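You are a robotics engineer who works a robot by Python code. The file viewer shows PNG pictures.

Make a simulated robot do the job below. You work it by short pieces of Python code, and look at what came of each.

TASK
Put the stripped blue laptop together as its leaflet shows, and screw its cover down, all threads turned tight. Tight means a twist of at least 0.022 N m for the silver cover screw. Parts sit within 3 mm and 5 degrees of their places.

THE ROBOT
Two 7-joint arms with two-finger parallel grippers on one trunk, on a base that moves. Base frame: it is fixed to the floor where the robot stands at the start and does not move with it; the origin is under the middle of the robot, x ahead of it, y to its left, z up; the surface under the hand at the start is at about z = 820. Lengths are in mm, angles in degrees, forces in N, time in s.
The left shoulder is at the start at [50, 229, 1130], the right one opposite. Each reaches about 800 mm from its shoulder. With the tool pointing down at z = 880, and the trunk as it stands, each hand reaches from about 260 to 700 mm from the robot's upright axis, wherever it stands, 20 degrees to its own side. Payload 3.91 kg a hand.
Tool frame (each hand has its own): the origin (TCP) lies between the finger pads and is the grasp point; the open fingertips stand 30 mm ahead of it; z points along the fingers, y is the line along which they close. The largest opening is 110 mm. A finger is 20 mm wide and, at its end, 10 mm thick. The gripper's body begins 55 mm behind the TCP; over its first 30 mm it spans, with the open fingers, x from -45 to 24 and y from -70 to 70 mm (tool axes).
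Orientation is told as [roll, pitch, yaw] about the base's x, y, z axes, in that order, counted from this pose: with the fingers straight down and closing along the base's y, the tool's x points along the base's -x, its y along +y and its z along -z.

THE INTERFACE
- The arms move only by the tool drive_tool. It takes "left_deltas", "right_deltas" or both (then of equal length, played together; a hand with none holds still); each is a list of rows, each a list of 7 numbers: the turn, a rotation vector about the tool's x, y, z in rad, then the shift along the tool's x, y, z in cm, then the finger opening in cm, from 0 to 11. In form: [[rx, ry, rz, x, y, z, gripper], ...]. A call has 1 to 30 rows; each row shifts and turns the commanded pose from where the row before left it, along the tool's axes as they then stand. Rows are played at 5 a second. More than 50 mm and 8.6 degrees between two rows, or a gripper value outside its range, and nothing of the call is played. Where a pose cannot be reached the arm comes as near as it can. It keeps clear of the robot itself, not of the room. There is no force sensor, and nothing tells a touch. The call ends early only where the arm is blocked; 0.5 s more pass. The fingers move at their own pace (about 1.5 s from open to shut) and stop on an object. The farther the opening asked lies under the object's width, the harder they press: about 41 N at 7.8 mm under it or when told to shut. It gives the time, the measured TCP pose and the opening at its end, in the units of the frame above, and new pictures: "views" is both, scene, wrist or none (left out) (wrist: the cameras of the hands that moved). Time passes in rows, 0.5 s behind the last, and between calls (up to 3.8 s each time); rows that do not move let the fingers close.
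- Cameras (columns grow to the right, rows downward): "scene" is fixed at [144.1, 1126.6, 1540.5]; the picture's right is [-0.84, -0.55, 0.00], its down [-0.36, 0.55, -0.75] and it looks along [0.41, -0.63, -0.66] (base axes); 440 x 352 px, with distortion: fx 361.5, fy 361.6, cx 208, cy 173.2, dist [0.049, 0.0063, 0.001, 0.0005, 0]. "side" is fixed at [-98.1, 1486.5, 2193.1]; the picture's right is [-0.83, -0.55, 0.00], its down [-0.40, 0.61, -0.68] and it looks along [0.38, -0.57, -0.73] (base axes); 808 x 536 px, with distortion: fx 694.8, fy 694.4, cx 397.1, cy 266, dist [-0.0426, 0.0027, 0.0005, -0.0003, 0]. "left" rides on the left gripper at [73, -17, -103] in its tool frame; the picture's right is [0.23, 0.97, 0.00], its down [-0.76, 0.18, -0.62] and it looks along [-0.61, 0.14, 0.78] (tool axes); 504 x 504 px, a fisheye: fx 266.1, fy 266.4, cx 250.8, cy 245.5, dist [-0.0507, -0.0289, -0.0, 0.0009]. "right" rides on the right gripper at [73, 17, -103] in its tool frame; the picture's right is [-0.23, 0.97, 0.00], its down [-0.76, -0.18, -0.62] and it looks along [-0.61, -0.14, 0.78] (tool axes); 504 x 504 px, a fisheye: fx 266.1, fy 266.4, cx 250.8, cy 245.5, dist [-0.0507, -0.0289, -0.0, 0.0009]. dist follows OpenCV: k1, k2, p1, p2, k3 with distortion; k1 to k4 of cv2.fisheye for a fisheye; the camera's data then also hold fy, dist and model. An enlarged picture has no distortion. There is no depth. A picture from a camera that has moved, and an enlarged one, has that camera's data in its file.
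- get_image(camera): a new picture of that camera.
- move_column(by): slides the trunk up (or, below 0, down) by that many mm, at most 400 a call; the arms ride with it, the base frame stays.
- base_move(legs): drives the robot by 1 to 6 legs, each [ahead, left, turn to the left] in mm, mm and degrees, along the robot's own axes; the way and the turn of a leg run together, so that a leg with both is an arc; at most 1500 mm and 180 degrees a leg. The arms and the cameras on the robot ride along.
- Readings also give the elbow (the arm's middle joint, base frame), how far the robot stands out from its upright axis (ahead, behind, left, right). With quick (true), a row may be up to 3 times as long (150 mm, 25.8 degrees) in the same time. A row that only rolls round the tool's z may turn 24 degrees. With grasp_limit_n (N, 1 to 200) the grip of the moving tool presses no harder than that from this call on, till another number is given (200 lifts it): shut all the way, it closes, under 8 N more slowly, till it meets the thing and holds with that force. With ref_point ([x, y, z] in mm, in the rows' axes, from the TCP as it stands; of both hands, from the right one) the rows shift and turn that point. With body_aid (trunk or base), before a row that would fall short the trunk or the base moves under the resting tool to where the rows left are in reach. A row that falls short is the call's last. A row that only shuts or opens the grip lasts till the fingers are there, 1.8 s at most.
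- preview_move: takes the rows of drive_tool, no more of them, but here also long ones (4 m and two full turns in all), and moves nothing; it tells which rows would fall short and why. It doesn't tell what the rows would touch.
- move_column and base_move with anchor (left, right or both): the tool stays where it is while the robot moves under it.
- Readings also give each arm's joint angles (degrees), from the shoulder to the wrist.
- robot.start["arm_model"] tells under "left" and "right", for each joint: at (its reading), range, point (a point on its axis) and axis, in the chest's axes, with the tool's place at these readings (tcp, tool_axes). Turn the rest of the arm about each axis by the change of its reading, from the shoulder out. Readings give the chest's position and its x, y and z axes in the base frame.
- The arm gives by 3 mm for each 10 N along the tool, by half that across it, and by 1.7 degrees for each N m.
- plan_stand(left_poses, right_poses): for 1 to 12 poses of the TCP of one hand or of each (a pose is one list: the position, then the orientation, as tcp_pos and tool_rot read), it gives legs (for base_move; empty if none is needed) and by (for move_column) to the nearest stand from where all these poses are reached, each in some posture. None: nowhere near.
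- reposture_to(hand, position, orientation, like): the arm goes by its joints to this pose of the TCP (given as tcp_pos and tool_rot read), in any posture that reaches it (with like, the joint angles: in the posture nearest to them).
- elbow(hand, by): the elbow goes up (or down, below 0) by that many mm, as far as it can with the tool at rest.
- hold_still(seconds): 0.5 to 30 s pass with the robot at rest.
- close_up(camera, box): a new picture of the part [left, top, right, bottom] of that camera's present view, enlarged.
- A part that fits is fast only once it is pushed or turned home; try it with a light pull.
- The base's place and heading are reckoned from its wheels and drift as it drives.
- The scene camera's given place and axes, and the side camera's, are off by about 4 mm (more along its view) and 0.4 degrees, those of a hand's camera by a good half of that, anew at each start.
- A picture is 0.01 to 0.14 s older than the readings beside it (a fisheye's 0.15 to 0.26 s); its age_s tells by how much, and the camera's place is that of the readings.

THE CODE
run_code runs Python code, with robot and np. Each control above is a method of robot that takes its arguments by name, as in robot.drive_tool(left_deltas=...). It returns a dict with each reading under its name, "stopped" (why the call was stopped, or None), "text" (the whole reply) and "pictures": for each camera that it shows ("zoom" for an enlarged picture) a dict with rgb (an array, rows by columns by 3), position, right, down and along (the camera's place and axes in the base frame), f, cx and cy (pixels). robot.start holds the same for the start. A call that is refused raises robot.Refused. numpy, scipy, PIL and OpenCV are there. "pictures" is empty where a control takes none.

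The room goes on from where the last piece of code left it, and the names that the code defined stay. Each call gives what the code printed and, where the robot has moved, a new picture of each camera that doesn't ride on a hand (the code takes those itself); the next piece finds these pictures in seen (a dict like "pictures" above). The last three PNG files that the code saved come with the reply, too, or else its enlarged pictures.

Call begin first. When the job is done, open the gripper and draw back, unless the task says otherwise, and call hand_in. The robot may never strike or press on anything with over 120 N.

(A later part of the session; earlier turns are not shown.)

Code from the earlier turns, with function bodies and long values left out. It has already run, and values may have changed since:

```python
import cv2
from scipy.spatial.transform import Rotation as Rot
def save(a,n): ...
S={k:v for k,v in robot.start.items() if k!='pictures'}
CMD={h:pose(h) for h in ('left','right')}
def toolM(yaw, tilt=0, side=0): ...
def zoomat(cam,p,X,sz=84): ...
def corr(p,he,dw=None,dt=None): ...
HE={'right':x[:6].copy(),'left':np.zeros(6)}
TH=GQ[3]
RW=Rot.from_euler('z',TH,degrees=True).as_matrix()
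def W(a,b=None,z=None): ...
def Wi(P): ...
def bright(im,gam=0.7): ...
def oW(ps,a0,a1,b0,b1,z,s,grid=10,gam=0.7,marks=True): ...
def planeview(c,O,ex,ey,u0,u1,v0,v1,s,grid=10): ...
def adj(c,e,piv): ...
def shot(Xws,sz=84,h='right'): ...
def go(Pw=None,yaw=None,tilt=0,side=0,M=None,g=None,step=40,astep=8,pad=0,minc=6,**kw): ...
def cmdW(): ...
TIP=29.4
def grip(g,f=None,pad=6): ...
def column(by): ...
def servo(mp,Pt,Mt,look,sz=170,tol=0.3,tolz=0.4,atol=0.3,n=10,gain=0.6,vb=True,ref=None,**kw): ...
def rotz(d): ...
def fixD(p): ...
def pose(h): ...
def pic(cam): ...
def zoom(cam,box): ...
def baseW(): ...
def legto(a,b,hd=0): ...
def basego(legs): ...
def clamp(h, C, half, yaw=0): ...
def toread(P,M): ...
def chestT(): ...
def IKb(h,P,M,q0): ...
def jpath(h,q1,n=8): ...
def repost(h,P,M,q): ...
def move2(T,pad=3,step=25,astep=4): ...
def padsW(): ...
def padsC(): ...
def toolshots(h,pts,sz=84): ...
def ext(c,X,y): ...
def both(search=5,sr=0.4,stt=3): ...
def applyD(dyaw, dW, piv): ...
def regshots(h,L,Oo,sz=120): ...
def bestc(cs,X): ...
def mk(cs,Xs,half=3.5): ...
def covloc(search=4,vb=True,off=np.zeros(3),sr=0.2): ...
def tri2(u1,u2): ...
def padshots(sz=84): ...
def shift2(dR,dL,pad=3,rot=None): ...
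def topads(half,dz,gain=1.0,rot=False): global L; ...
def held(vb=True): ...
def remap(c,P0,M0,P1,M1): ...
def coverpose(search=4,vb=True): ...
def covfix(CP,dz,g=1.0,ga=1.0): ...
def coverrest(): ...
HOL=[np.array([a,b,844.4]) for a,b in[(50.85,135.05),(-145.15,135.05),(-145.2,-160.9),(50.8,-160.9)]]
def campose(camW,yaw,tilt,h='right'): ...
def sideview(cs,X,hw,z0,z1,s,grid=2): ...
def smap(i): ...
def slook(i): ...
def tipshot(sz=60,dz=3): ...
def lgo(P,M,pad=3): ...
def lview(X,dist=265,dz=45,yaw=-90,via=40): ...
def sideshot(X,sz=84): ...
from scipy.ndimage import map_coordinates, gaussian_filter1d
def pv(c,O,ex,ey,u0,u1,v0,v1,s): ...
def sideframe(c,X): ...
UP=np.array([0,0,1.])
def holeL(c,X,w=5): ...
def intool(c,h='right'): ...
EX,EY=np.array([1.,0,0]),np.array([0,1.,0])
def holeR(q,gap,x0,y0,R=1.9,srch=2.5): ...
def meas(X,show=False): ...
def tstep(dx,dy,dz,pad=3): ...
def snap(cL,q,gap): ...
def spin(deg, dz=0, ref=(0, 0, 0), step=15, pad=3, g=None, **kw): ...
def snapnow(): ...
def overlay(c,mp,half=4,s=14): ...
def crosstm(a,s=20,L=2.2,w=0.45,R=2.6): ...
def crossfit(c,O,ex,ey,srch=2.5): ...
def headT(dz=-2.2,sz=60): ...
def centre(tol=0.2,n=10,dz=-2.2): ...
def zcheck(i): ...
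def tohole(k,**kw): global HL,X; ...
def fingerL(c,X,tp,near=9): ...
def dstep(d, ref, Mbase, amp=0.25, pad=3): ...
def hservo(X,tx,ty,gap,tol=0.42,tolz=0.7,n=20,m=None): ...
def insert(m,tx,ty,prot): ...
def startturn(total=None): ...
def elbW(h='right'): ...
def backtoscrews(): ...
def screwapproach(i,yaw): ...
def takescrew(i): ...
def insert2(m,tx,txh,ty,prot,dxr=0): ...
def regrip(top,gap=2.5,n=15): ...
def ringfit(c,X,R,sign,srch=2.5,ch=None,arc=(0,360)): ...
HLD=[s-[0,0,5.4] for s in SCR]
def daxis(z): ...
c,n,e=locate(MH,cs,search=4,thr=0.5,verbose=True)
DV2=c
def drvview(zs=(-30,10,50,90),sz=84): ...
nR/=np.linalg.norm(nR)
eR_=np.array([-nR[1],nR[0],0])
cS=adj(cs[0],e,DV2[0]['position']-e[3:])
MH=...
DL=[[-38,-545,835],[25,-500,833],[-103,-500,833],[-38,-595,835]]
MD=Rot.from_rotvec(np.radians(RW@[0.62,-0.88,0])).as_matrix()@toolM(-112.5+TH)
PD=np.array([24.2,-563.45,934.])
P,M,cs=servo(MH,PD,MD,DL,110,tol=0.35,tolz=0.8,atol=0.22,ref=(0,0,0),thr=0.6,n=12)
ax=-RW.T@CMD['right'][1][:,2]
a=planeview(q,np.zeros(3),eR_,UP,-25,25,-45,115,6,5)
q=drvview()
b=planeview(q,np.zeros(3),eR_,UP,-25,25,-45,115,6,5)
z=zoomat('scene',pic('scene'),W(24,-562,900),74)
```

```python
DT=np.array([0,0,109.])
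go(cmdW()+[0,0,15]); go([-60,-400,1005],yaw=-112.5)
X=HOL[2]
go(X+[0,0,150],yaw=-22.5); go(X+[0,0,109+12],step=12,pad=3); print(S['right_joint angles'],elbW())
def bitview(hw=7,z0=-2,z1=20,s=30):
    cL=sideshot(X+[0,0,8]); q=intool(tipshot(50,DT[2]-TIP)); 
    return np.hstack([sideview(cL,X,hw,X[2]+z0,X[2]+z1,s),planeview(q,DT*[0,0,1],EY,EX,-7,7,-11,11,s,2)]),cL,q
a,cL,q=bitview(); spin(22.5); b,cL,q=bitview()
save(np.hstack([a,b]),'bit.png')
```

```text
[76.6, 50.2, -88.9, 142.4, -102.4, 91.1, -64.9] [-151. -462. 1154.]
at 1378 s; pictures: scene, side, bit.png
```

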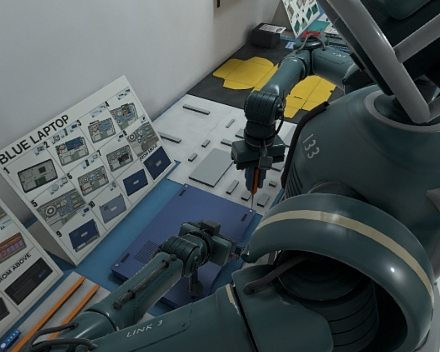

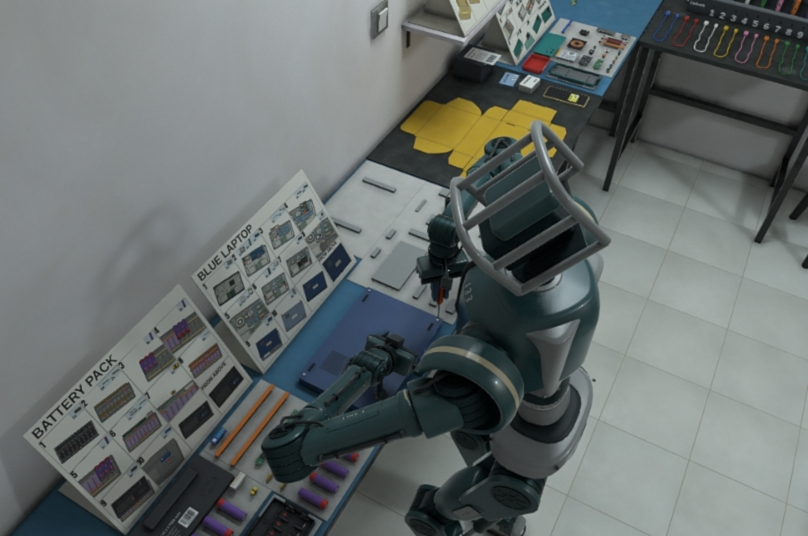

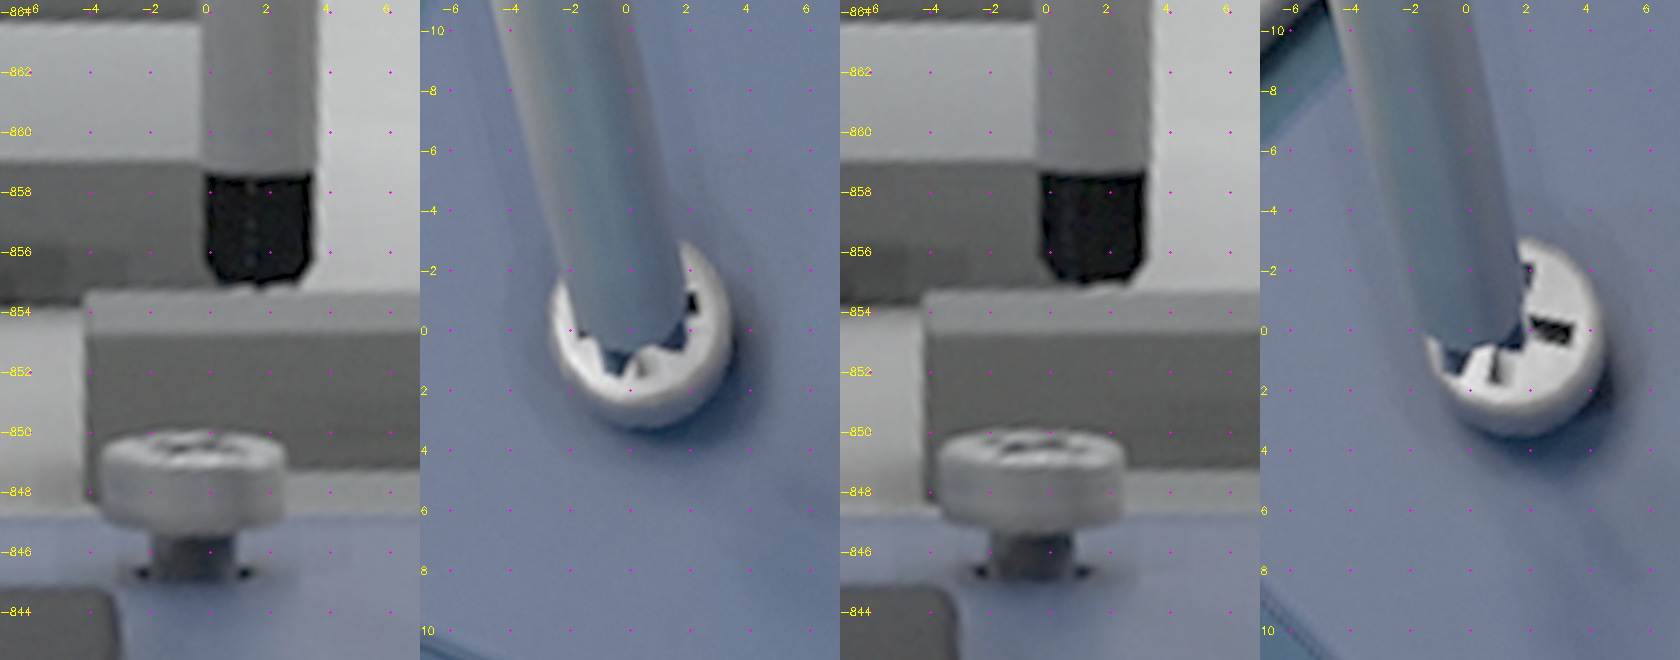

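```python
tstep(0,0,10,pad=0); PR=CMD['right']; PL=CMD['left']
column(68); lgo(*PL); go(Wi(PR[0]),M=PR[1],pad=3); print(S['right_joint angles'],elbW(),S['left_joint angles'])
def bitL(c,tp):
    O,ex,d=sideframe(c,X); u0=(W(tp)-O)@ex; z0=tp[2]
    im,us,vs=pv(c,O,ex,UP,u0-6,u0+6,z0-2,z0+9,20); g=cv2.GaussianBlur(im.mean(2).astype(np.float32),(0,0),1.5)
    # template: dark block 3.6 wide and 1.5 high under a lighter shaft
    I=cv2.integral(g); box=lambda i0,i1,j0,j1:(I[i1,j1]-I[i0,j1]-I[i1,j0]+I[i0,j0])/((i1-i0)*(j1-j0))
    ii,jj=np.meshgrid(np.arange(30,len(vs)-30),np.arange(50,len(us)-50),indexing='ij')
    dark=box(ii-24,ii,jj-34,jj+34)+4; sc=np.log((box(ii,ii+20,jj-30,jj+30)+4)/dark)+0.7*np.log((box(ii-24,ii,jj-46,jj-36)+4)/dark)+0.7*np.log((box(ii-24,ii,jj+36,jj+46)+4)/dark)
    k=np.unravel_index(sc.argmax(),sc.shape); i,j=ii[k],jj[k]
    def half(p,x,lo,hi): 
        th=(lo+hi)/2; k=np.argmax(p>th); return x[k-1]+(x[k]-x[k-1])*(th-p[k-1])/(p[k]-p[k-1]+1e-9)
    pr=g[i-22:i-6].mean(0); lo=pr[j-25:j+25].mean()
    ur=half(pr[j+24:j+50],us[j+24:j+50],lo,pr[j+43:j+49].mean()); ul=half(pr[j-24:j-50:-1],us[j-24:j-50:-1],lo,pr[j-49:j-43].mean())
    pz=g[:,j-22:j+22].mean(1); zt=half(pz[i-12:i+18],vs[i-12:i+18],lo,pz[i+8:i+16].mean())
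    return (ul+ur)/2,zt-3.75,ur-ul,sc.max()
def headL(c):
    # head's centre u, and its top's z, by eye-checked template of the side view
    pass
def headR(q,zt,x0,y0,R=2.85,srch=2.2):
    im,us,vs=pv(q,np.array([0,0,zt]),EX,EY,x0-6.5,x0+6.5,y0-6.5,y0+6.5,20); g=cv2.GaussianBlur(im[...,0],(0,0),1.5)
    xs=np.arange(-srch,srch,0.05); Xg,Yg=np.meshgrid(xs,xs); sc=0; th=np.radians(np.r_[np.arange(-100,-35,4),np.arange(60,125,4)]); R=3.0
    for t in th:
        f=lambda r:map_coordinates(g,[(6.5+Yg+r*np.sin(t))*20,(6.5+Xg+r*np.cos(t))*20],order=1)
        sc=sc+np.clip(f(R-0.2)-f(R+0.2),-25,25)
    i,j=np.unravel_index(sc.argmax(),sc.shape); return x0+xs[j],y0+xs[i],sc.max()/len(th)
P,M=pose('right'); tp=Wi(P+M@DT); cL=sideshot(X+[0,0,10]); b=bitL(cL,tp); print(tp,b)
q=intool(tipshot(50,DT[2]-TIP+8)); h0=M.T@(W(X+[0,0,4.2])-P); print(h0,crossfit(q,h0,EX,EY),headR(q,h0[2],h0[0],h0[1]))
save(np.hstack([sideview(cL,X,7,X[2]-2,X[2]+26,24),planeview(q,h0*[0,0,1],EY,EX,-7,7,-14,14,24,2),planeview(q,DT,EY,EX,-4,4,-5,9,48,1)]),'bit.png')
```

```text
[123.5, 664.0, 1272.1] [-491.0, 12.0]
[68.4, 49.7, -94.6, 138.6, -115.1, 86.7, -44.2] [-161. -460. 1191.] [62.0, 37.7, -114.9, 112.8, 53.2, -8.9, -4.4]
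[-147.879 -160.704  867.2  ] (np.float64(0.7554794646003704), np.float64(866.6612590582281), np.float64(3.647521984899683), np.float64(5.354407841191713))
[ -2.031   1.759 127.6  ] (np.float64(-0.8500000000000001), np.float64(-1.5), np.float32(78.16456), np.float32(0.8937063)) (np.float64(-2.8306704628122756), np.float64(0.058956074713151896), np.float64(25.0))
at 1383 s; pictures: scene, side, bit.png
```

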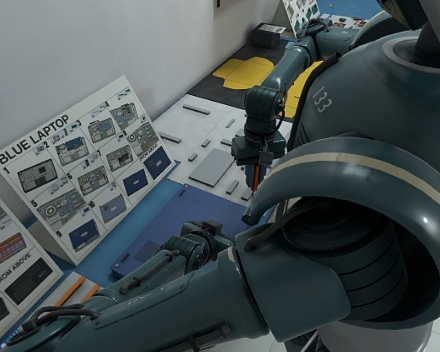

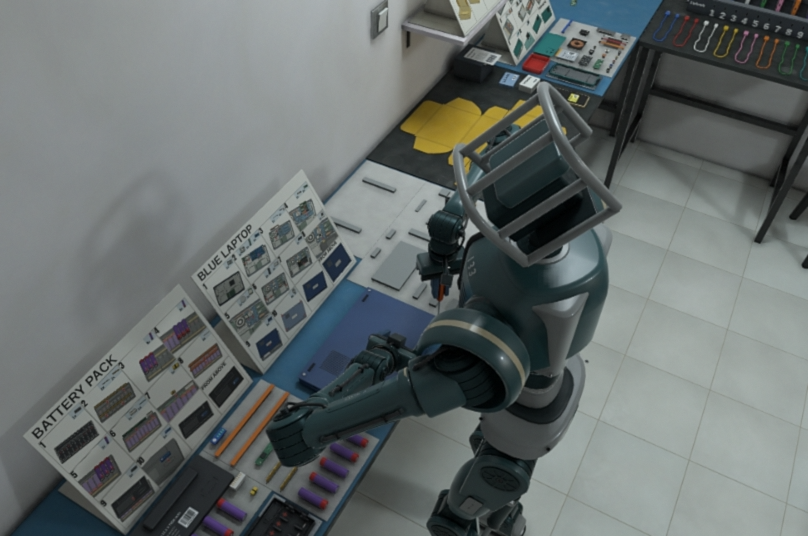

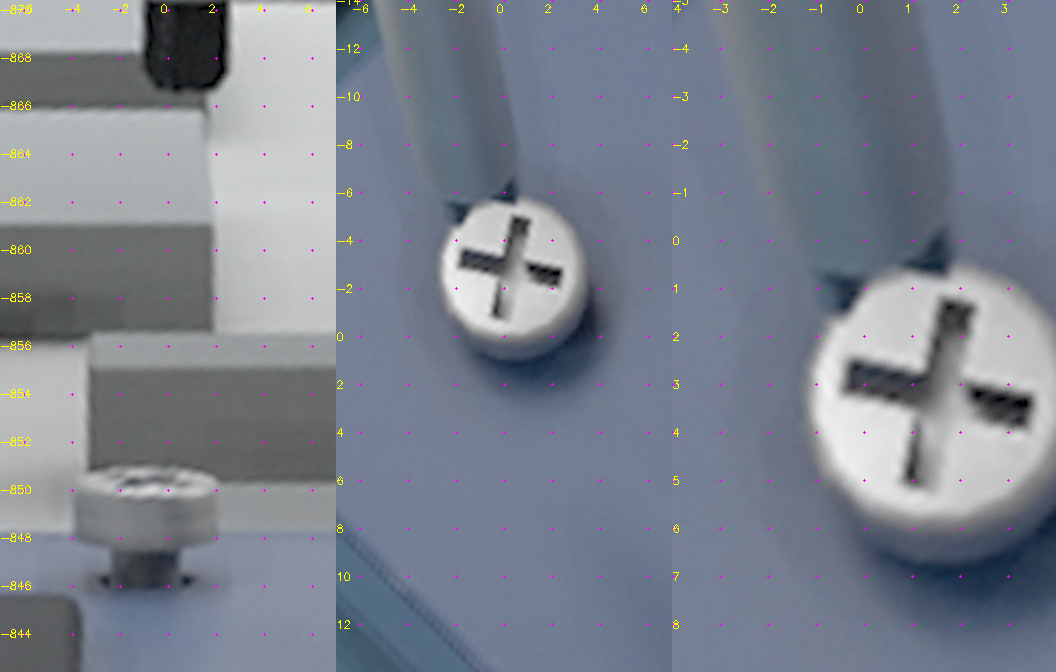

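```python
LREF={}
def lref(uh,zh):
    c=sideshot(X+[0,0,8]); O,ex,d=sideframe(c,X); im,us,vs=pv(c,O,ex,UP,uh-16,uh+16,zh-5,zh+5,20)
    m=np.ones(im.shape[:2],np.float32); m[np.ix_(vs>zh-1.2,np.abs(us-uh)<5)]=0
    LREF.update(u=uh,z=zh,im=im.mean(2).astype(np.float32),m=m)
def lshotc():
    c=sideshot(X+[0,0,8]); O,ex,d=sideframe(c,X); uh,zh=LREF['u'],LREF['z']
    im,us,vs=pv(c,O,ex,UP,uh-19,uh+19,zh-8,zh+8,20); r=np.nan_to_num(cv2.matchTemplate(im.mean(2).astype(np.float32),LREF['im'],cv2.TM_CCOEFF_NORMED,mask=LREF['m']))
    i,j=np.unravel_index(r.argmax(),r.shape); du,dz=j/20-3,i/20-3
    q=dict(c); q['position']=c['position']-ex*(du+uh)-UP*(dz+zh-X[2]); q['sh']=(du,dz,r.max()); return q
lref(-0.9,846.25)
BT=np.array([0.,0.22,110.]); BANG=67.5
def bmeas(top,show=False,vb=True):
    # returns (da,db,dz): screw head's top centre minus bit tip, W axes
    P,M=pose('right'); tp=Wi(P+M@BT); cL=lshotc(); u,z,wd,sc=bitL(cL,tp); h=z-X[2]-top
    O,ex,d=sideframe(cL,X)
    q=intool(tipshot(50,BT[2]-TIP+h/2)); h0=M.T@(W(X)-P); x,y,s=headR(q,BT[2]+h,h0[0],h0[1],srch=2.8)
    vR=M@np.array([x-BT[0],y-BT[1],0]); lat=M@eR_
    A=np.array([ex[:2],lat[:2]]); det=abs(np.linalg.det(A))
    v=np.r_[np.linalg.solve(A,[-u,vR@lat]),0] if det>0.6 else vR+ex*(-u-vR@ex)
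    out=RW.T@v; out[2]=-h
    if vb: print('to head: %s | right only %s uL %.2f w %.2f sc %.1f/%.0f sh %s'%(out.round(2),(RW.T@vR)[:2].round(2),u,wd,sc,s,np.round(cL['sh'],2)))
    if show:
        b=planeview(q,np.array([0,0,BT[2]+h]),EY,EX,-6,6,-7,7,30,2); cv2.circle(b,(int((6+y)*30),int((7+x)*30)),90,(255,0,0),1)
        return out,np.hstack([sideview(cL,X,6,X[2]-2,X[2]+12,30),b])
    return out
spin(-79.3); print(S['right_joint angles'])
d,im=bmeas(4.15,True); tstep(0,0,-11); d,im2=bmeas(4.15,True)
P,M=pose('right'); tp=Wi(P+M@BT)
pl=pic('left'); sh=lshotc(); cs=[corr(zoomat('left',pl,W(tp+[0,0,z]),84),HE['left']) for z in(5,45,85)]
save(np.hstack([im,im2]),'bit.png'); save(sideview(cs,X,25,840,950,9,5),'side.png')
```

```text
[77.2, 48.8, -103.2, 138.6, -112.9, 81.5, -121.5]
to head: [  1.78  -2.54 -17.12] | right only [ 2.18 -2.38] uL 1.79 w 3.41 sc 4.7/25 sh [0.1 0.1 1. ]
to head: [ 1.62 -2.24 -5.13] | right only [ 1.2  -2.41] uL 1.63 w 3.39 sc 4.5/25 sh [0.05 0.1  1.  ]
at 1385 s; pictures: scene, side, bit.png, side.png
```

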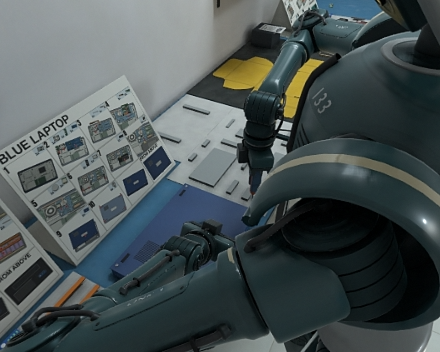

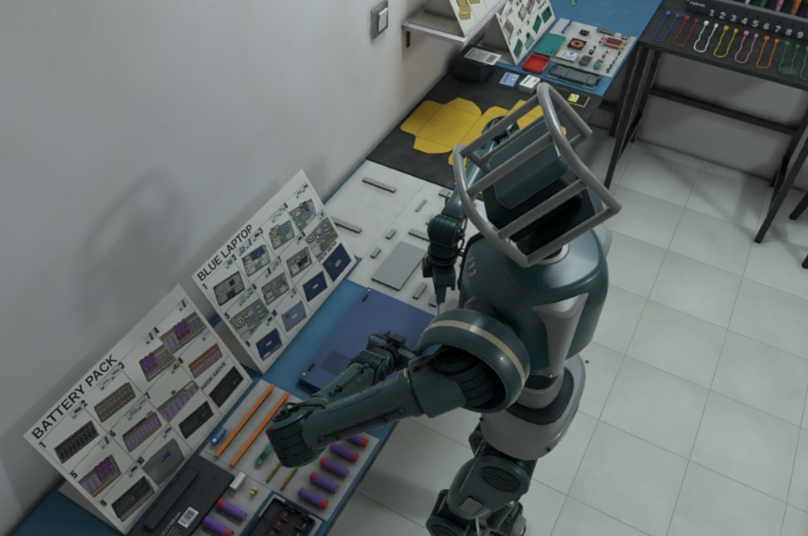

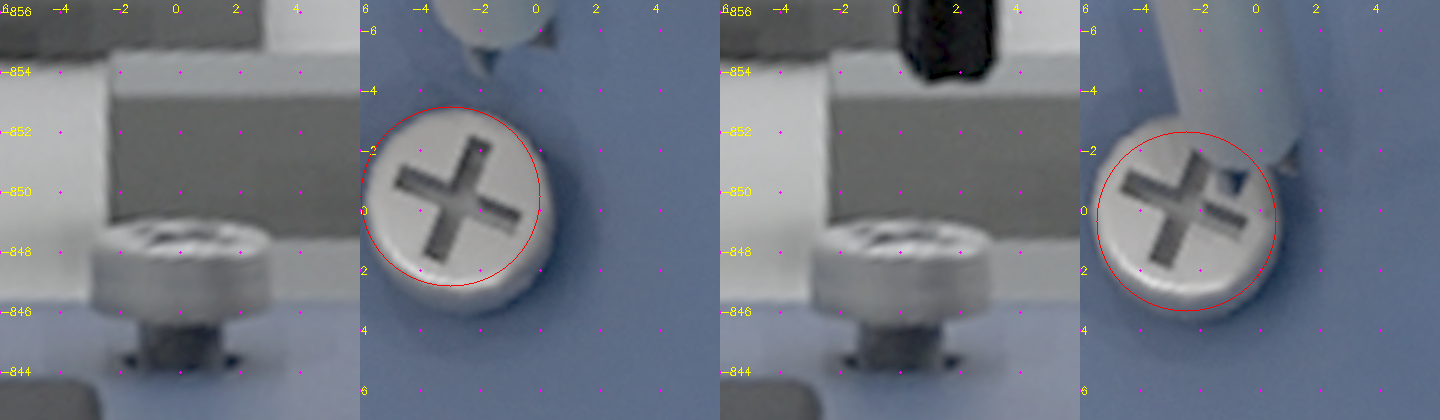

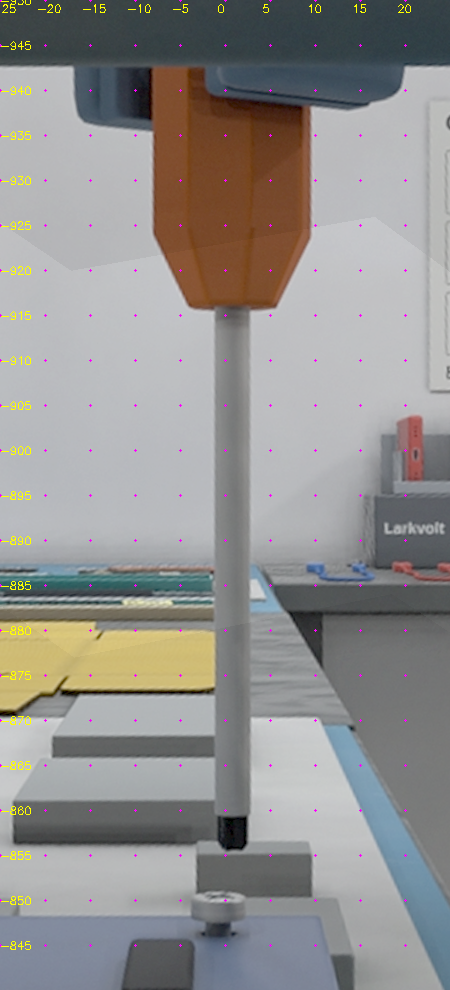

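```python
BT=np.array([0.,0.22,110.8])
def headLat(q,zt,n0,l0,srch=3.0):
    im,ls,ns=pv(q,np.array([0,0,zt]),eR_,nR,l0-srch-4,l0+srch+4,n0-0.7,n0+0.7,20); p=np.log((im[...,0].mean(0)+3)/(im[...,2].mean(0)+3))
    g=gaussian_filter1d(p,2,order=1); k=np.arange(80,len(ls)-80); gl=np.maximum.reduce([g[k-60+o] for o in(-1,0,1,2)]); gr=np.maximum.reduce([-g[k+60+o] for o in(-2,-1,0,1)])
    sc=np.sqrt(np.clip(gl,0,None))+np.sqrt(np.clip(gr,0,None)); j=k[sc.argmax()]
    def pk(gg,c): w=np.clip(gg[c-6:c+7]-0.4*gg[c-6:c+7].max(),0,None); return w@ls[c-6:c+7]/w.sum()
    a,b=pk(g,j-60),pk(-g,j+60); return (a+b)/2,b-a,sc.max()
def bmeas(top,show=False,vb=True):
    P,M=pose('right'); tp=Wi(P+M@BT); cL=lshotc(); u,z,wd,sc=bitL(cL,tp); h=z-X[2]-top
    O,ex,d=sideframe(cL,X); lat=M@eR_; A=np.array([ex[:2],lat[:2]]); assert abs(np.linalg.det(A))>0.5
    q=intool(tipshot(50,BT[2]-TIP+h/2)); l=(M.T@(W(X)-P))@eR_; zt=BT[2]+h+1.2
    for it in range(2):
        v=np.r_[np.linalg.solve(A,[-u,l-BT@eR_]),0]; n0=(BT+M.T@v)@nR
        l,hw,s=headLat(q,zt,n0,l,3.0 if it==0 else 0.6)
    v=np.r_[np.linalg.solve(A,[-u,l-BT@eR_]),0]; out=RW.T@v; out[2]=-h
    if vb: print('to head: %s | w %.2f hw %.2f sc %.1f/%.2f sh %s'%(out.round(2),wd,hw,sc,s,np.round(cL['sh'],2)))
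    if show:
        b=planeview(q,np.array([0,0,zt]),eR_,nR,-6,6,-7,7,30,2); cv2.circle(b,(int((6+l)*30),int((7+n0)*30)),90,(255,0,0),1)
        return out,np.hstack([sideview(cL,X,6,X[2]-2,X[2]+12,30),b])
    return out
def bservo(top,h=1.5,tol=0.3,n=20,d=None,vb=True):
    Mb=CMD['right'][1]
    for i in range(n+1):
        if d is None or i: d=bmeas(top,vb=vb)
        e=d+[0,0,h]
        if np.linalg.norm(e[:2])<tol and abs(e[2])<0.8: return d
        assert np.abs(e[:2]).max()<4 and abs(e[2])<20,e
        g=0.5 if i<2 else 0.35; dd=e*g+(1-g)*np.sign(e)*np.maximum(0,np.abs(e)-0.9)
        dstep(dd,BT,Mb,0.15 if i>2 else 0)
    raise RuntimeError('not converged')
d,im=bmeas(4.15,True)
d=bservo(4.15,1.6,0.3,d=d); d,im2=bmeas(4.15,True); save(np.hstack([im,im2]),'bit.png')
```

```text
to head: [ 1.62 -2.24 -5.14] | w 3.39 hw 6.29 sc 4.5/0.58 sh [0.05 0.1  1.  ]
to head: [ 1.07 -0.86 -2.61] | w 3.35 hw 6.20 sc 4.6/0.59 sh [0.05 0.1  1.  ]
to head: [-0.35 -0.54 -2.62] | w 3.39 hw 6.20 sc 4.5/0.61 sh [0.05 0.1  1.  ]
to head: [-0.49 -0.5  -1.46] | w 3.68 hw 6.20 sc 4.4/0.62 sh [0.05 0.1  0.99]
to head: [-0.44 -0.54 -1.54] | w 3.71 hw 6.17 sc 4.3/0.59 sh [0.05 0.1  1.  ]
to head: [ 0.55  0.03 -1.43] | w 3.31 hw 6.18 sc 4.2/0.59 sh [0.05 0.1  1.  ]
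to head: [ 0.51 -0.02 -1.45] | w 3.28 hw 6.19 sc 4.2/0.60 sh [0.05 0.1  1.  ]
to head: [ 0.04  0.86 -1.41] | w 3.27 hw 6.20 sc 4.2/0.61 sh [0.05 0.1  1.  ]
to head: [ 0.42  0.05 -2.28] | w 3.35 hw 6.23 sc 4.6/0.59 sh [0.05 0.1  1.  ]
to head: [-0.1   0.88 -2.26] | w 3.33 hw 6.23 sc 4.5/0.61 sh [0.05 0.1  1.  ]
to head: [-0.07  0.94 -2.27] | w 3.33 hw 6.23 sc 4.5/0.62 sh [0.05 0.1  1.  ]
to head: [ 0.43  0.06 -0.97] | w 3.23 hw 6.23 sc 3.9/0.62 sh [0.05 0.1  0.99]
to head: [ 0.36  0.06 -1.02] | w 3.23 hw 6.23 sc 3.9/0.64 sh [0.05 0.1  0.99]
to head: [ 0.36  0.06 -1.01] | w 3.23 hw 6.23 sc 4.0/0.63 sh [0.05 0.1  0.99]
to head: [ 0.32  0.07 -1.94] | w 3.35 hw 6.24 sc 4.5/0.62 sh [0.05 0.1  1.  ]
to head: [-0.68 -0.33 -1.76] | w 3.36 hw 6.23 sc 4.7/0.61 sh [0.05 0.1  1.  ]
to head: [-0.62 -0.41 -1.74] | w 3.43 hw 6.22 sc 4.7/0.60 sh [0.05 0.1  1.  ]
to head: [-0.62 -0.36 -1.74] | w 3.43 hw 6.22 sc 4.8/0.59 sh [0.05 0.1  1.  ]
to head: [-0.61 -0.36 -1.75] | w 3.42 hw 6.23 sc 4.7/0.58 sh [0.05 0.1  1.  ]
to head: [ 0.35  0.11 -1.67] | w 3.31 hw 6.20 sc 4.3/0.59 sh [0.05 0.1  1.  ]
to head: [ 0.27  0.13 -1.7 ] | w 3.31 hw 6.21 sc 4.4/0.59 sh [0.05 0.1  1.  ]
to head: [ 0.27  0.12 -1.7 ] | w 3.31 hw 6.21 sc 4.4/0.60 sh [0.05 0.1  1.  ]
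at 1403 s; pictures: scene, side, bit.png
```

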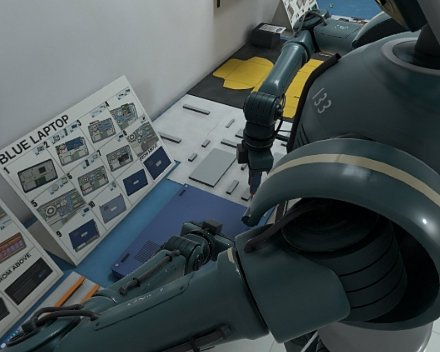

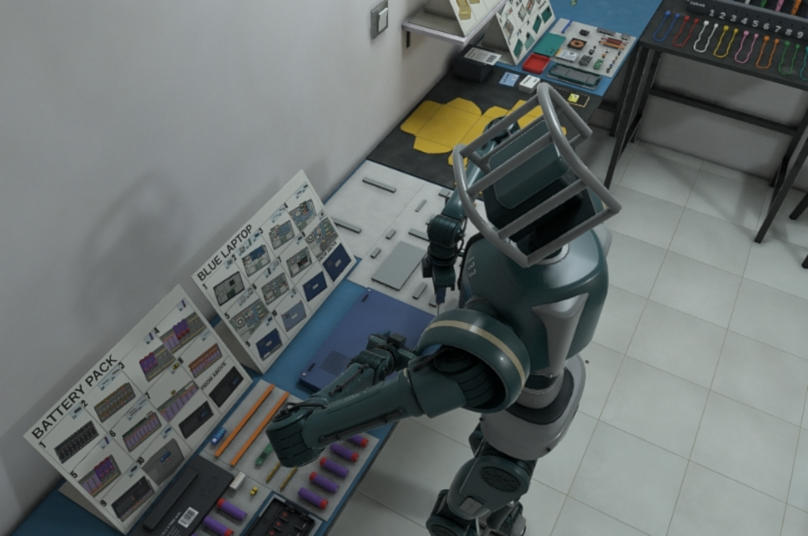

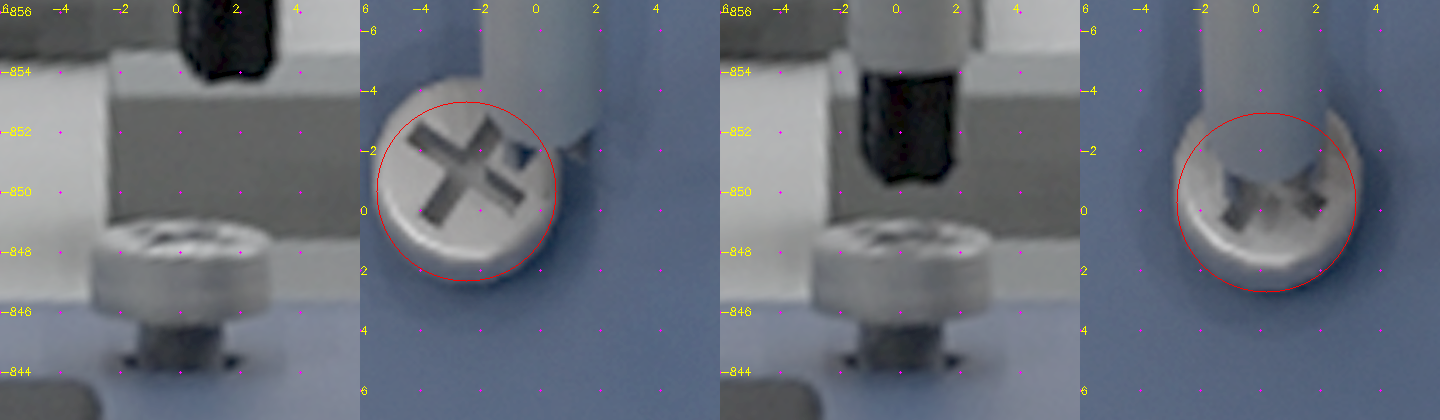

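```python
ims=[]
for dz in(-2.0,-1,-1):
    tstep(0,0,dz); d,im=bmeas(4.15,True); ims.append(im)
save(np.hstack(ims[:2]),'bit.png'); save(np.hstack(ims[2:]),'bit2.png')
```

```text
to head: [0.27 0.08 0.48] | w 3.26 hw 6.23 sc 4.0/0.58 sh [0.05 0.1  0.99]
to head: [-0.18  0.06  1.91] | w 3.43 hw 6.20 sc 4.2/0.58 sh [0.1  0.1  0.99]
to head: [-0.35  0.    1.91] | w 3.78 hw 6.17 sc 4.2/0.58 sh [0.05 0.1  0.99]
at 1406 s; pictures: scene, side, bit.png, bit2.png
```

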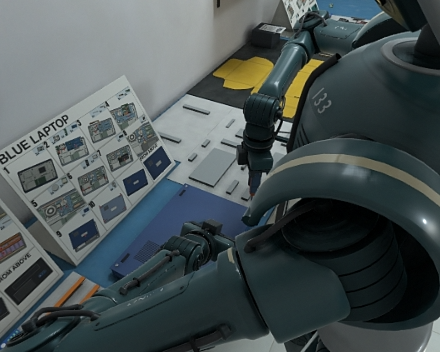

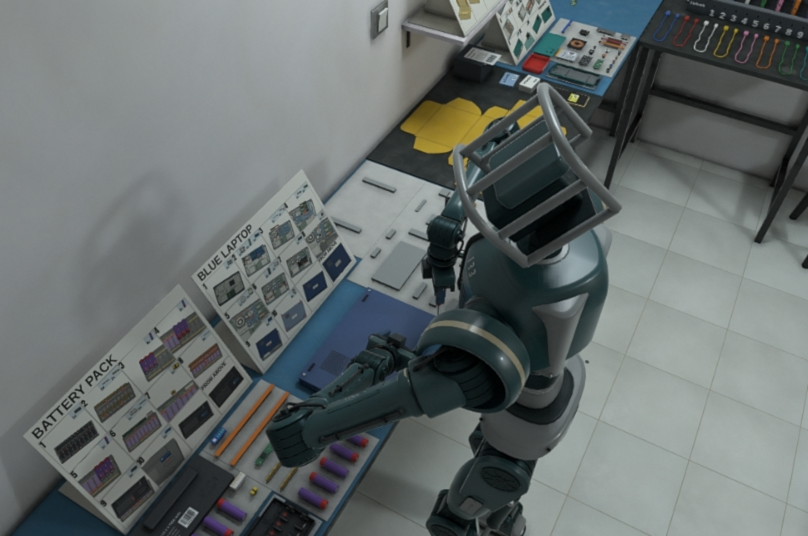

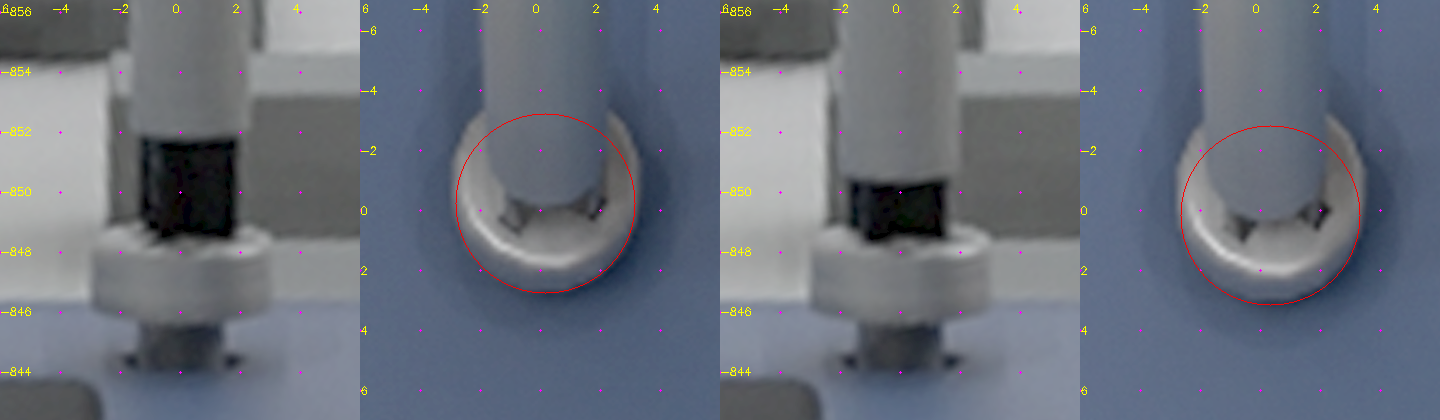

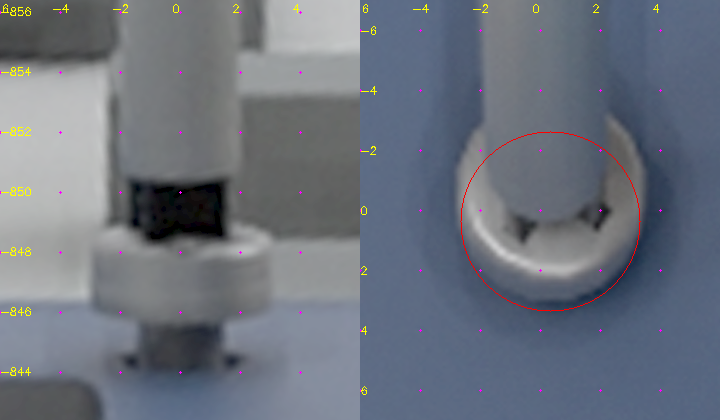

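```python
def watch():
    P,M=pose('right'); tp=Wi(P+M@BT); cL=lshotc(); u,z,wd,sc=bitL(cL,tp); q=intool(tipshot(50,BT[2]-TIP))
    print('J7 %.0f bit u %.2f tip over cover %.2f open %.1f cmd-read %s'%(S['right_joint angles'][6],u,z-X[2],S['right_opening'],(cmdW()-Wi(P)).round(1)))
    return z-X[2],np.vstack([sideview(cL,X,5,X[2]-1.5,X[2]+8,28),planeview(q,np.array([0,0,BT[2]-1.9]),eR_,nR,-5,5,-5,5,28,2)])
ims=[watch()[1]]
for k in range(3):
    spin(90,dz=-0.125,ref=(0,0.2,0),step=12); ims.append(watch()[1])
save(np.hstack(ims),'w.png'); print(S['right_joint angles'],elbW())
```

```text
J7 -122 bit u -0.34 tip over cover 2.25 open 16.2 cmd-read [ 2.2  0.1 -2.1]
J7 -36 bit u -0.14 tip over cover 2.09 open 16.2 cmd-read [ 0.9 -1.5 -0.7]
J7 50 bit u -0.02 tip over cover 2.03 open 16.2 cmd-read [ 0.7 -1.1 -0.7]
J7 136 bit u -0.01 tip over cover 1.88 open 16.2 cmd-read [ 1.2 -1.  -0.6]
[40.1, 47.4, -68.7, 136.7, -125.4, 100.1, 135.8] [-210. -453. 1108.]
at 1413 s; pictures: scene, side, w.png
```

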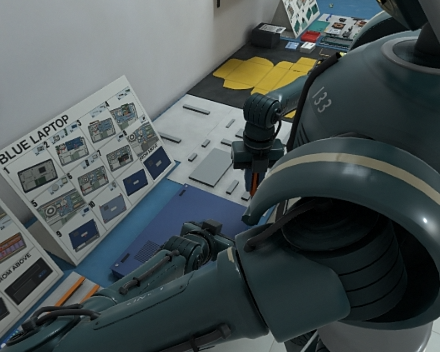

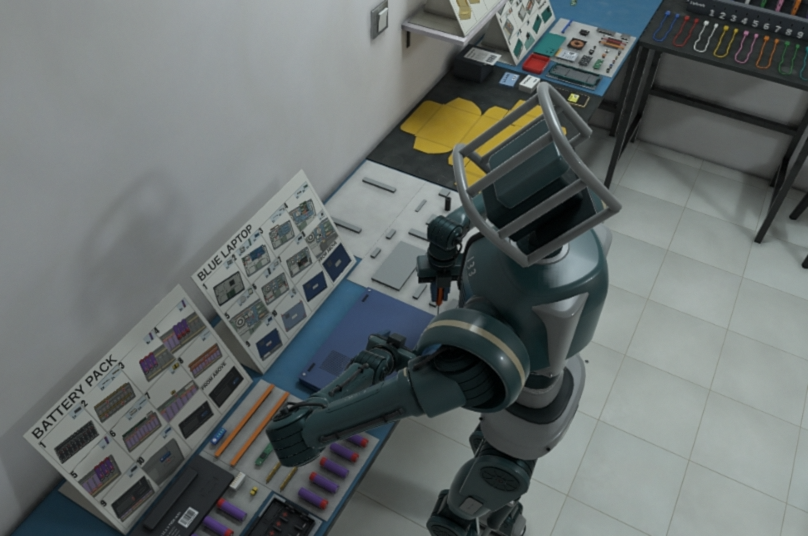

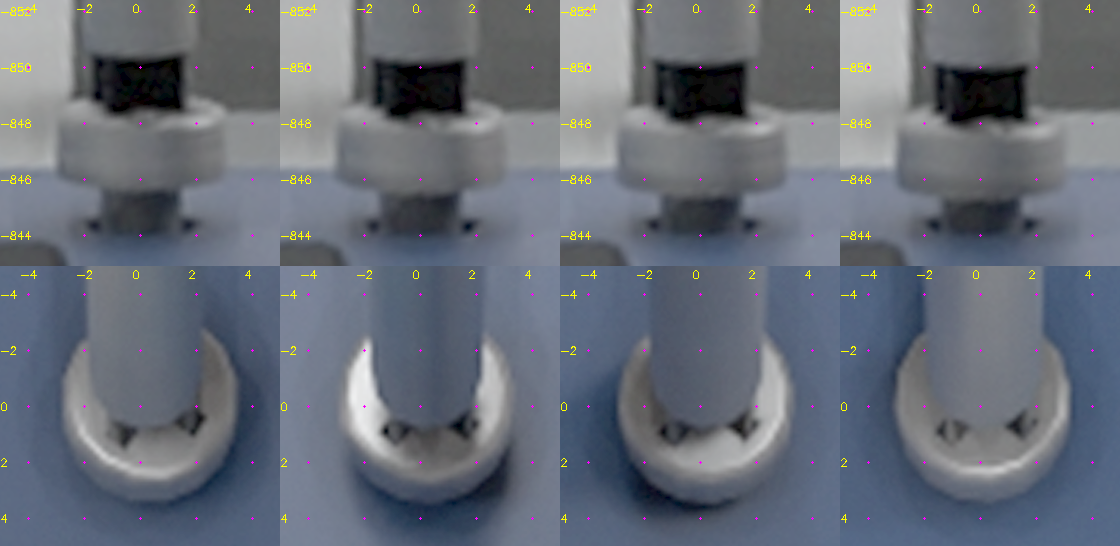

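```python
BREF=(0,0.2,0)
def liftback(deg=280):
    tstep(0,0,5.5,pad=2)
    P,M=pose('right'); u,z,wd,sc=bitL(lshotc(),Wi(P+M@BT)); assert z-X[2]>TOP+0.8,('not out',z-X[2])
    spin(-deg,ref=BREF,step=20)
def engage(tol=0.45,tries=4):
    global TOP
    for t in range(tries):
        d=bservo(TOP,1.5,tol,vb=False,n=25); d0=d.copy(); log=[]
        tstep(0,0,d[2]-1.2); d=bmeas(TOP,vb=False); log.append(d.round(2))
        for k in range(3):
            if d[2]>1.65: break
            tstep(0,0,-0.8); d=bmeas(TOP,vb=False); log.append(d.round(2))
            if k>=1 and d[2]<0.9: break
        print('engage from',d0.round(2),'->',*log)
        if d[2]>1.65:
            tstep(0,0,-1.0); return d
        tstep(0,0,4.0); tol=max(0.3,tol-0.07)
    raise RuntimeError('no engagement')
def stroke(deg=280):
    global TOP
    z0,a=watch(); spin(deg,dz=-deg/720,ref=BREF,step=14); z1,b=watch(); TOP=z1+1.9; return z0,z1,[a,b]
TOP=1.88+1.9; ims=[]
for k in range(2):
    liftback(); engage(); z0,z1,im=stroke(); ims+=im
save(np.hstack(ims),'w.png'); print(S['right_joint angles'],elbW())
```

```text
engage from [ 0.33  0.14 -1.33] -> [-0.08 -0.12  0.82] [-0.03 -0.05  1.38] [-0.05 -0.06  1.97]
J7 -132 bit u -0.08 tip over cover 1.82 open 16.2 cmd-read [ 1.9 -1.  -3.9]
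J7 135 bit u -0.03 tip over cover 1.46 open 16.2 cmd-read [ 0.6 -0.4 -3.1]
engage from [-0.38  0.2  -1.97] -> [-0.1  -0.11  1.36] [-0.08 -0.07  1.89]
J7 -132 bit u -0.09 tip over cover 1.46 open 16.2 cmd-read [ 1.8 -1.1 -3.5]
J7 135 bit u -0.01 tip over cover 1.06 open 16.2 cmd-read [ 1.4  0.2 -2.3]
[37.7, 46.8, -66.0, 136.8, -126.0, 101.7, 135.1] [-218. -449. 1097.]
at 1455 s; pictures: scene, side, w.png
```

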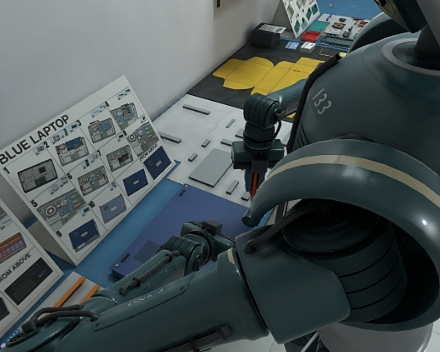

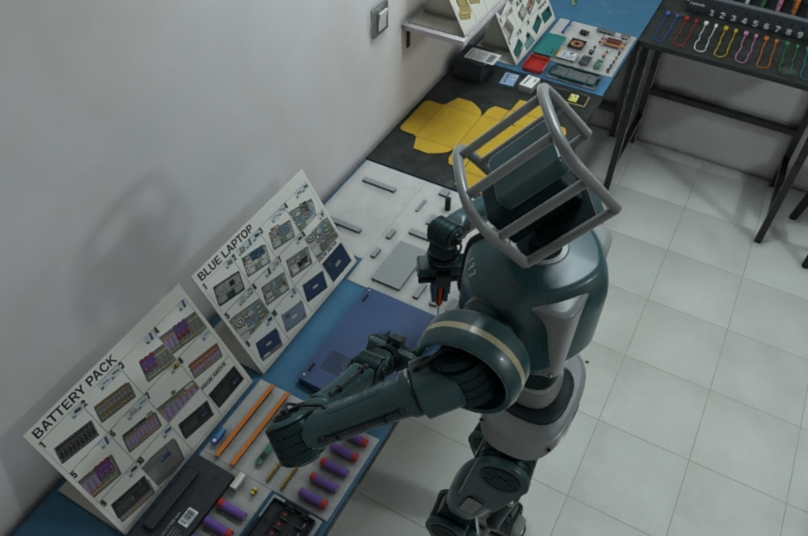

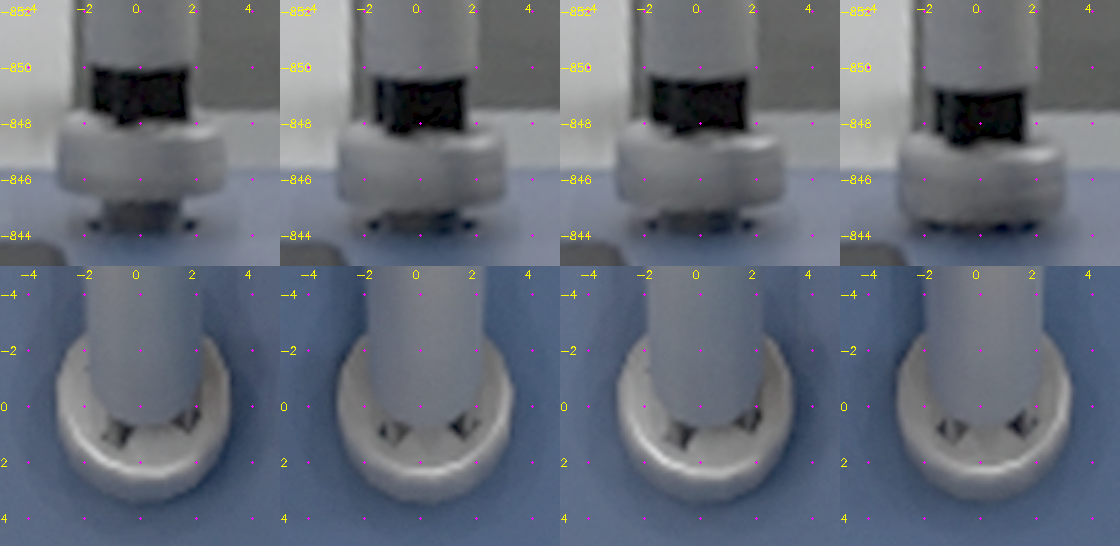

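```python
liftback(); engage(); tstep(0,0,0.6); print(grip(0,8,3))
ims=[watch()[1]]
for k in range(3):
    spin(280/3,dz=-0.12,ref=BREF,step=12); z,im=watch(); ims.append(im)
TOP=z+1.9
save(np.hstack(ims),'w.png')
q=drvview(); save(planeview(q,np.zeros(3),eR_,UP,-25,25,-45,115,5,5),'drv.png')
```

```text
engage from [ 0.35 -0.17 -1.54] -> [-0.03 -0.11  1.63] [-0.03 -0.09  1.77]
16.6
J7 -133 bit u -0.05 tip over cover 1.08 open 16.6 cmd-read [ 1.1  0.9 -2.6]
J7 -43 bit u -0.05 tip over cover 0.98 open 16.6 cmd-read [ 1.1  0.7 -2.5]
J7 46 bit u -0.03 tip over cover 0.85 open 16.6 cmd-read [ 0.8  0.7 -2.5]
J7 134 bit u -0.00 tip over cover 0.96 open 16.6 cmd-read [ 1.9  1.  -3.8]
at 1474 s; pictures: scene, side, w.png, drv.png
```

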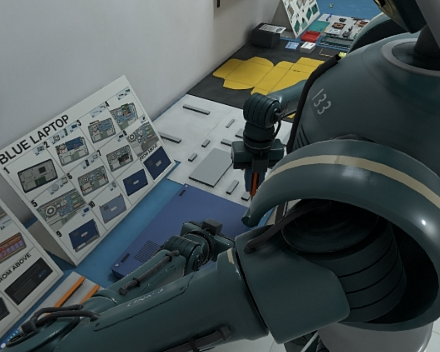

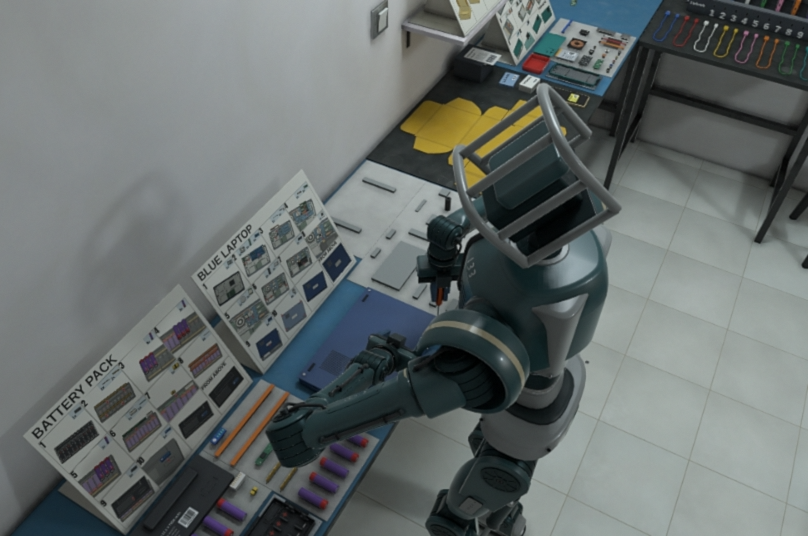

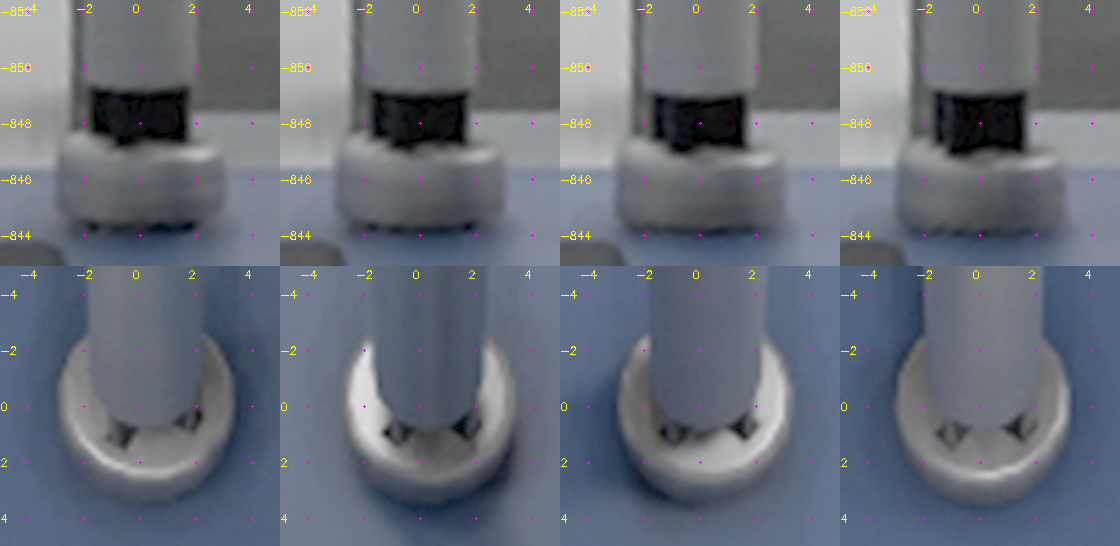

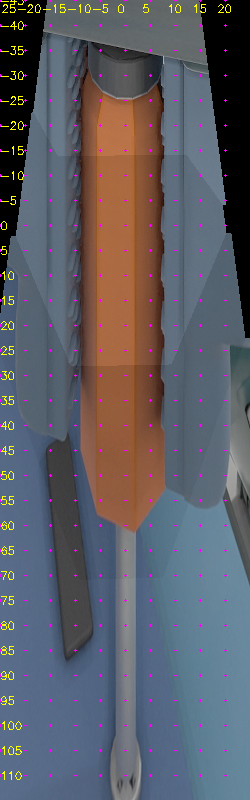

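```python
TOP=2.62
grip(0,20,2); liftback(); engage(); tstep(0,0,0.3); print(grip(0,8,3))
def watch2():
    z,im=watch(); q=drvview((10,),84)
    return z,np.vstack([im,planeview(q,np.array([8.3,0,0]),EY,UP,-10,10,0,8,14,5)])
ims=[watch2()[1]]
for k in range(5):
    spin(25,dz=-0.035,ref=BREF,step=6); z,im=watch2(); ims.append(im)
save(np.hstack(ims),'w.png')
```

```text
engage from [ 0.18  0.24 -2.21] -> [-0.07 -0.12  1.89]
16.4
J7 -133 bit u -0.03 tip over cover 0.72 open 16.4 cmd-read [ 0.6  1.4 -4.8]
J7 -109 bit u -0.05 tip over cover 0.70 open 16.4 cmd-read [ 2.3 -0.2 -2.9]
J7 -85 bit u 0.09 tip over cover 0.66 open 16.4 cmd-read [ 2.3  0.3 -2.9]
J7 -61 bit u 0.00 tip over cover 0.59 open 16.4 cmd-read [ 0.8  0.5 -3.2]
J7 -37 bit u -0.08 tip over cover 0.57 open 16.4 cmd-read [ 1.4 -0.2 -2.4]
J7 -13 bit u 0.05 tip over cover 0.52 open 16.4 cmd-read [ 1.5  0.1 -2.4]
at 1493 s; pictures: scene, side, w.png
```

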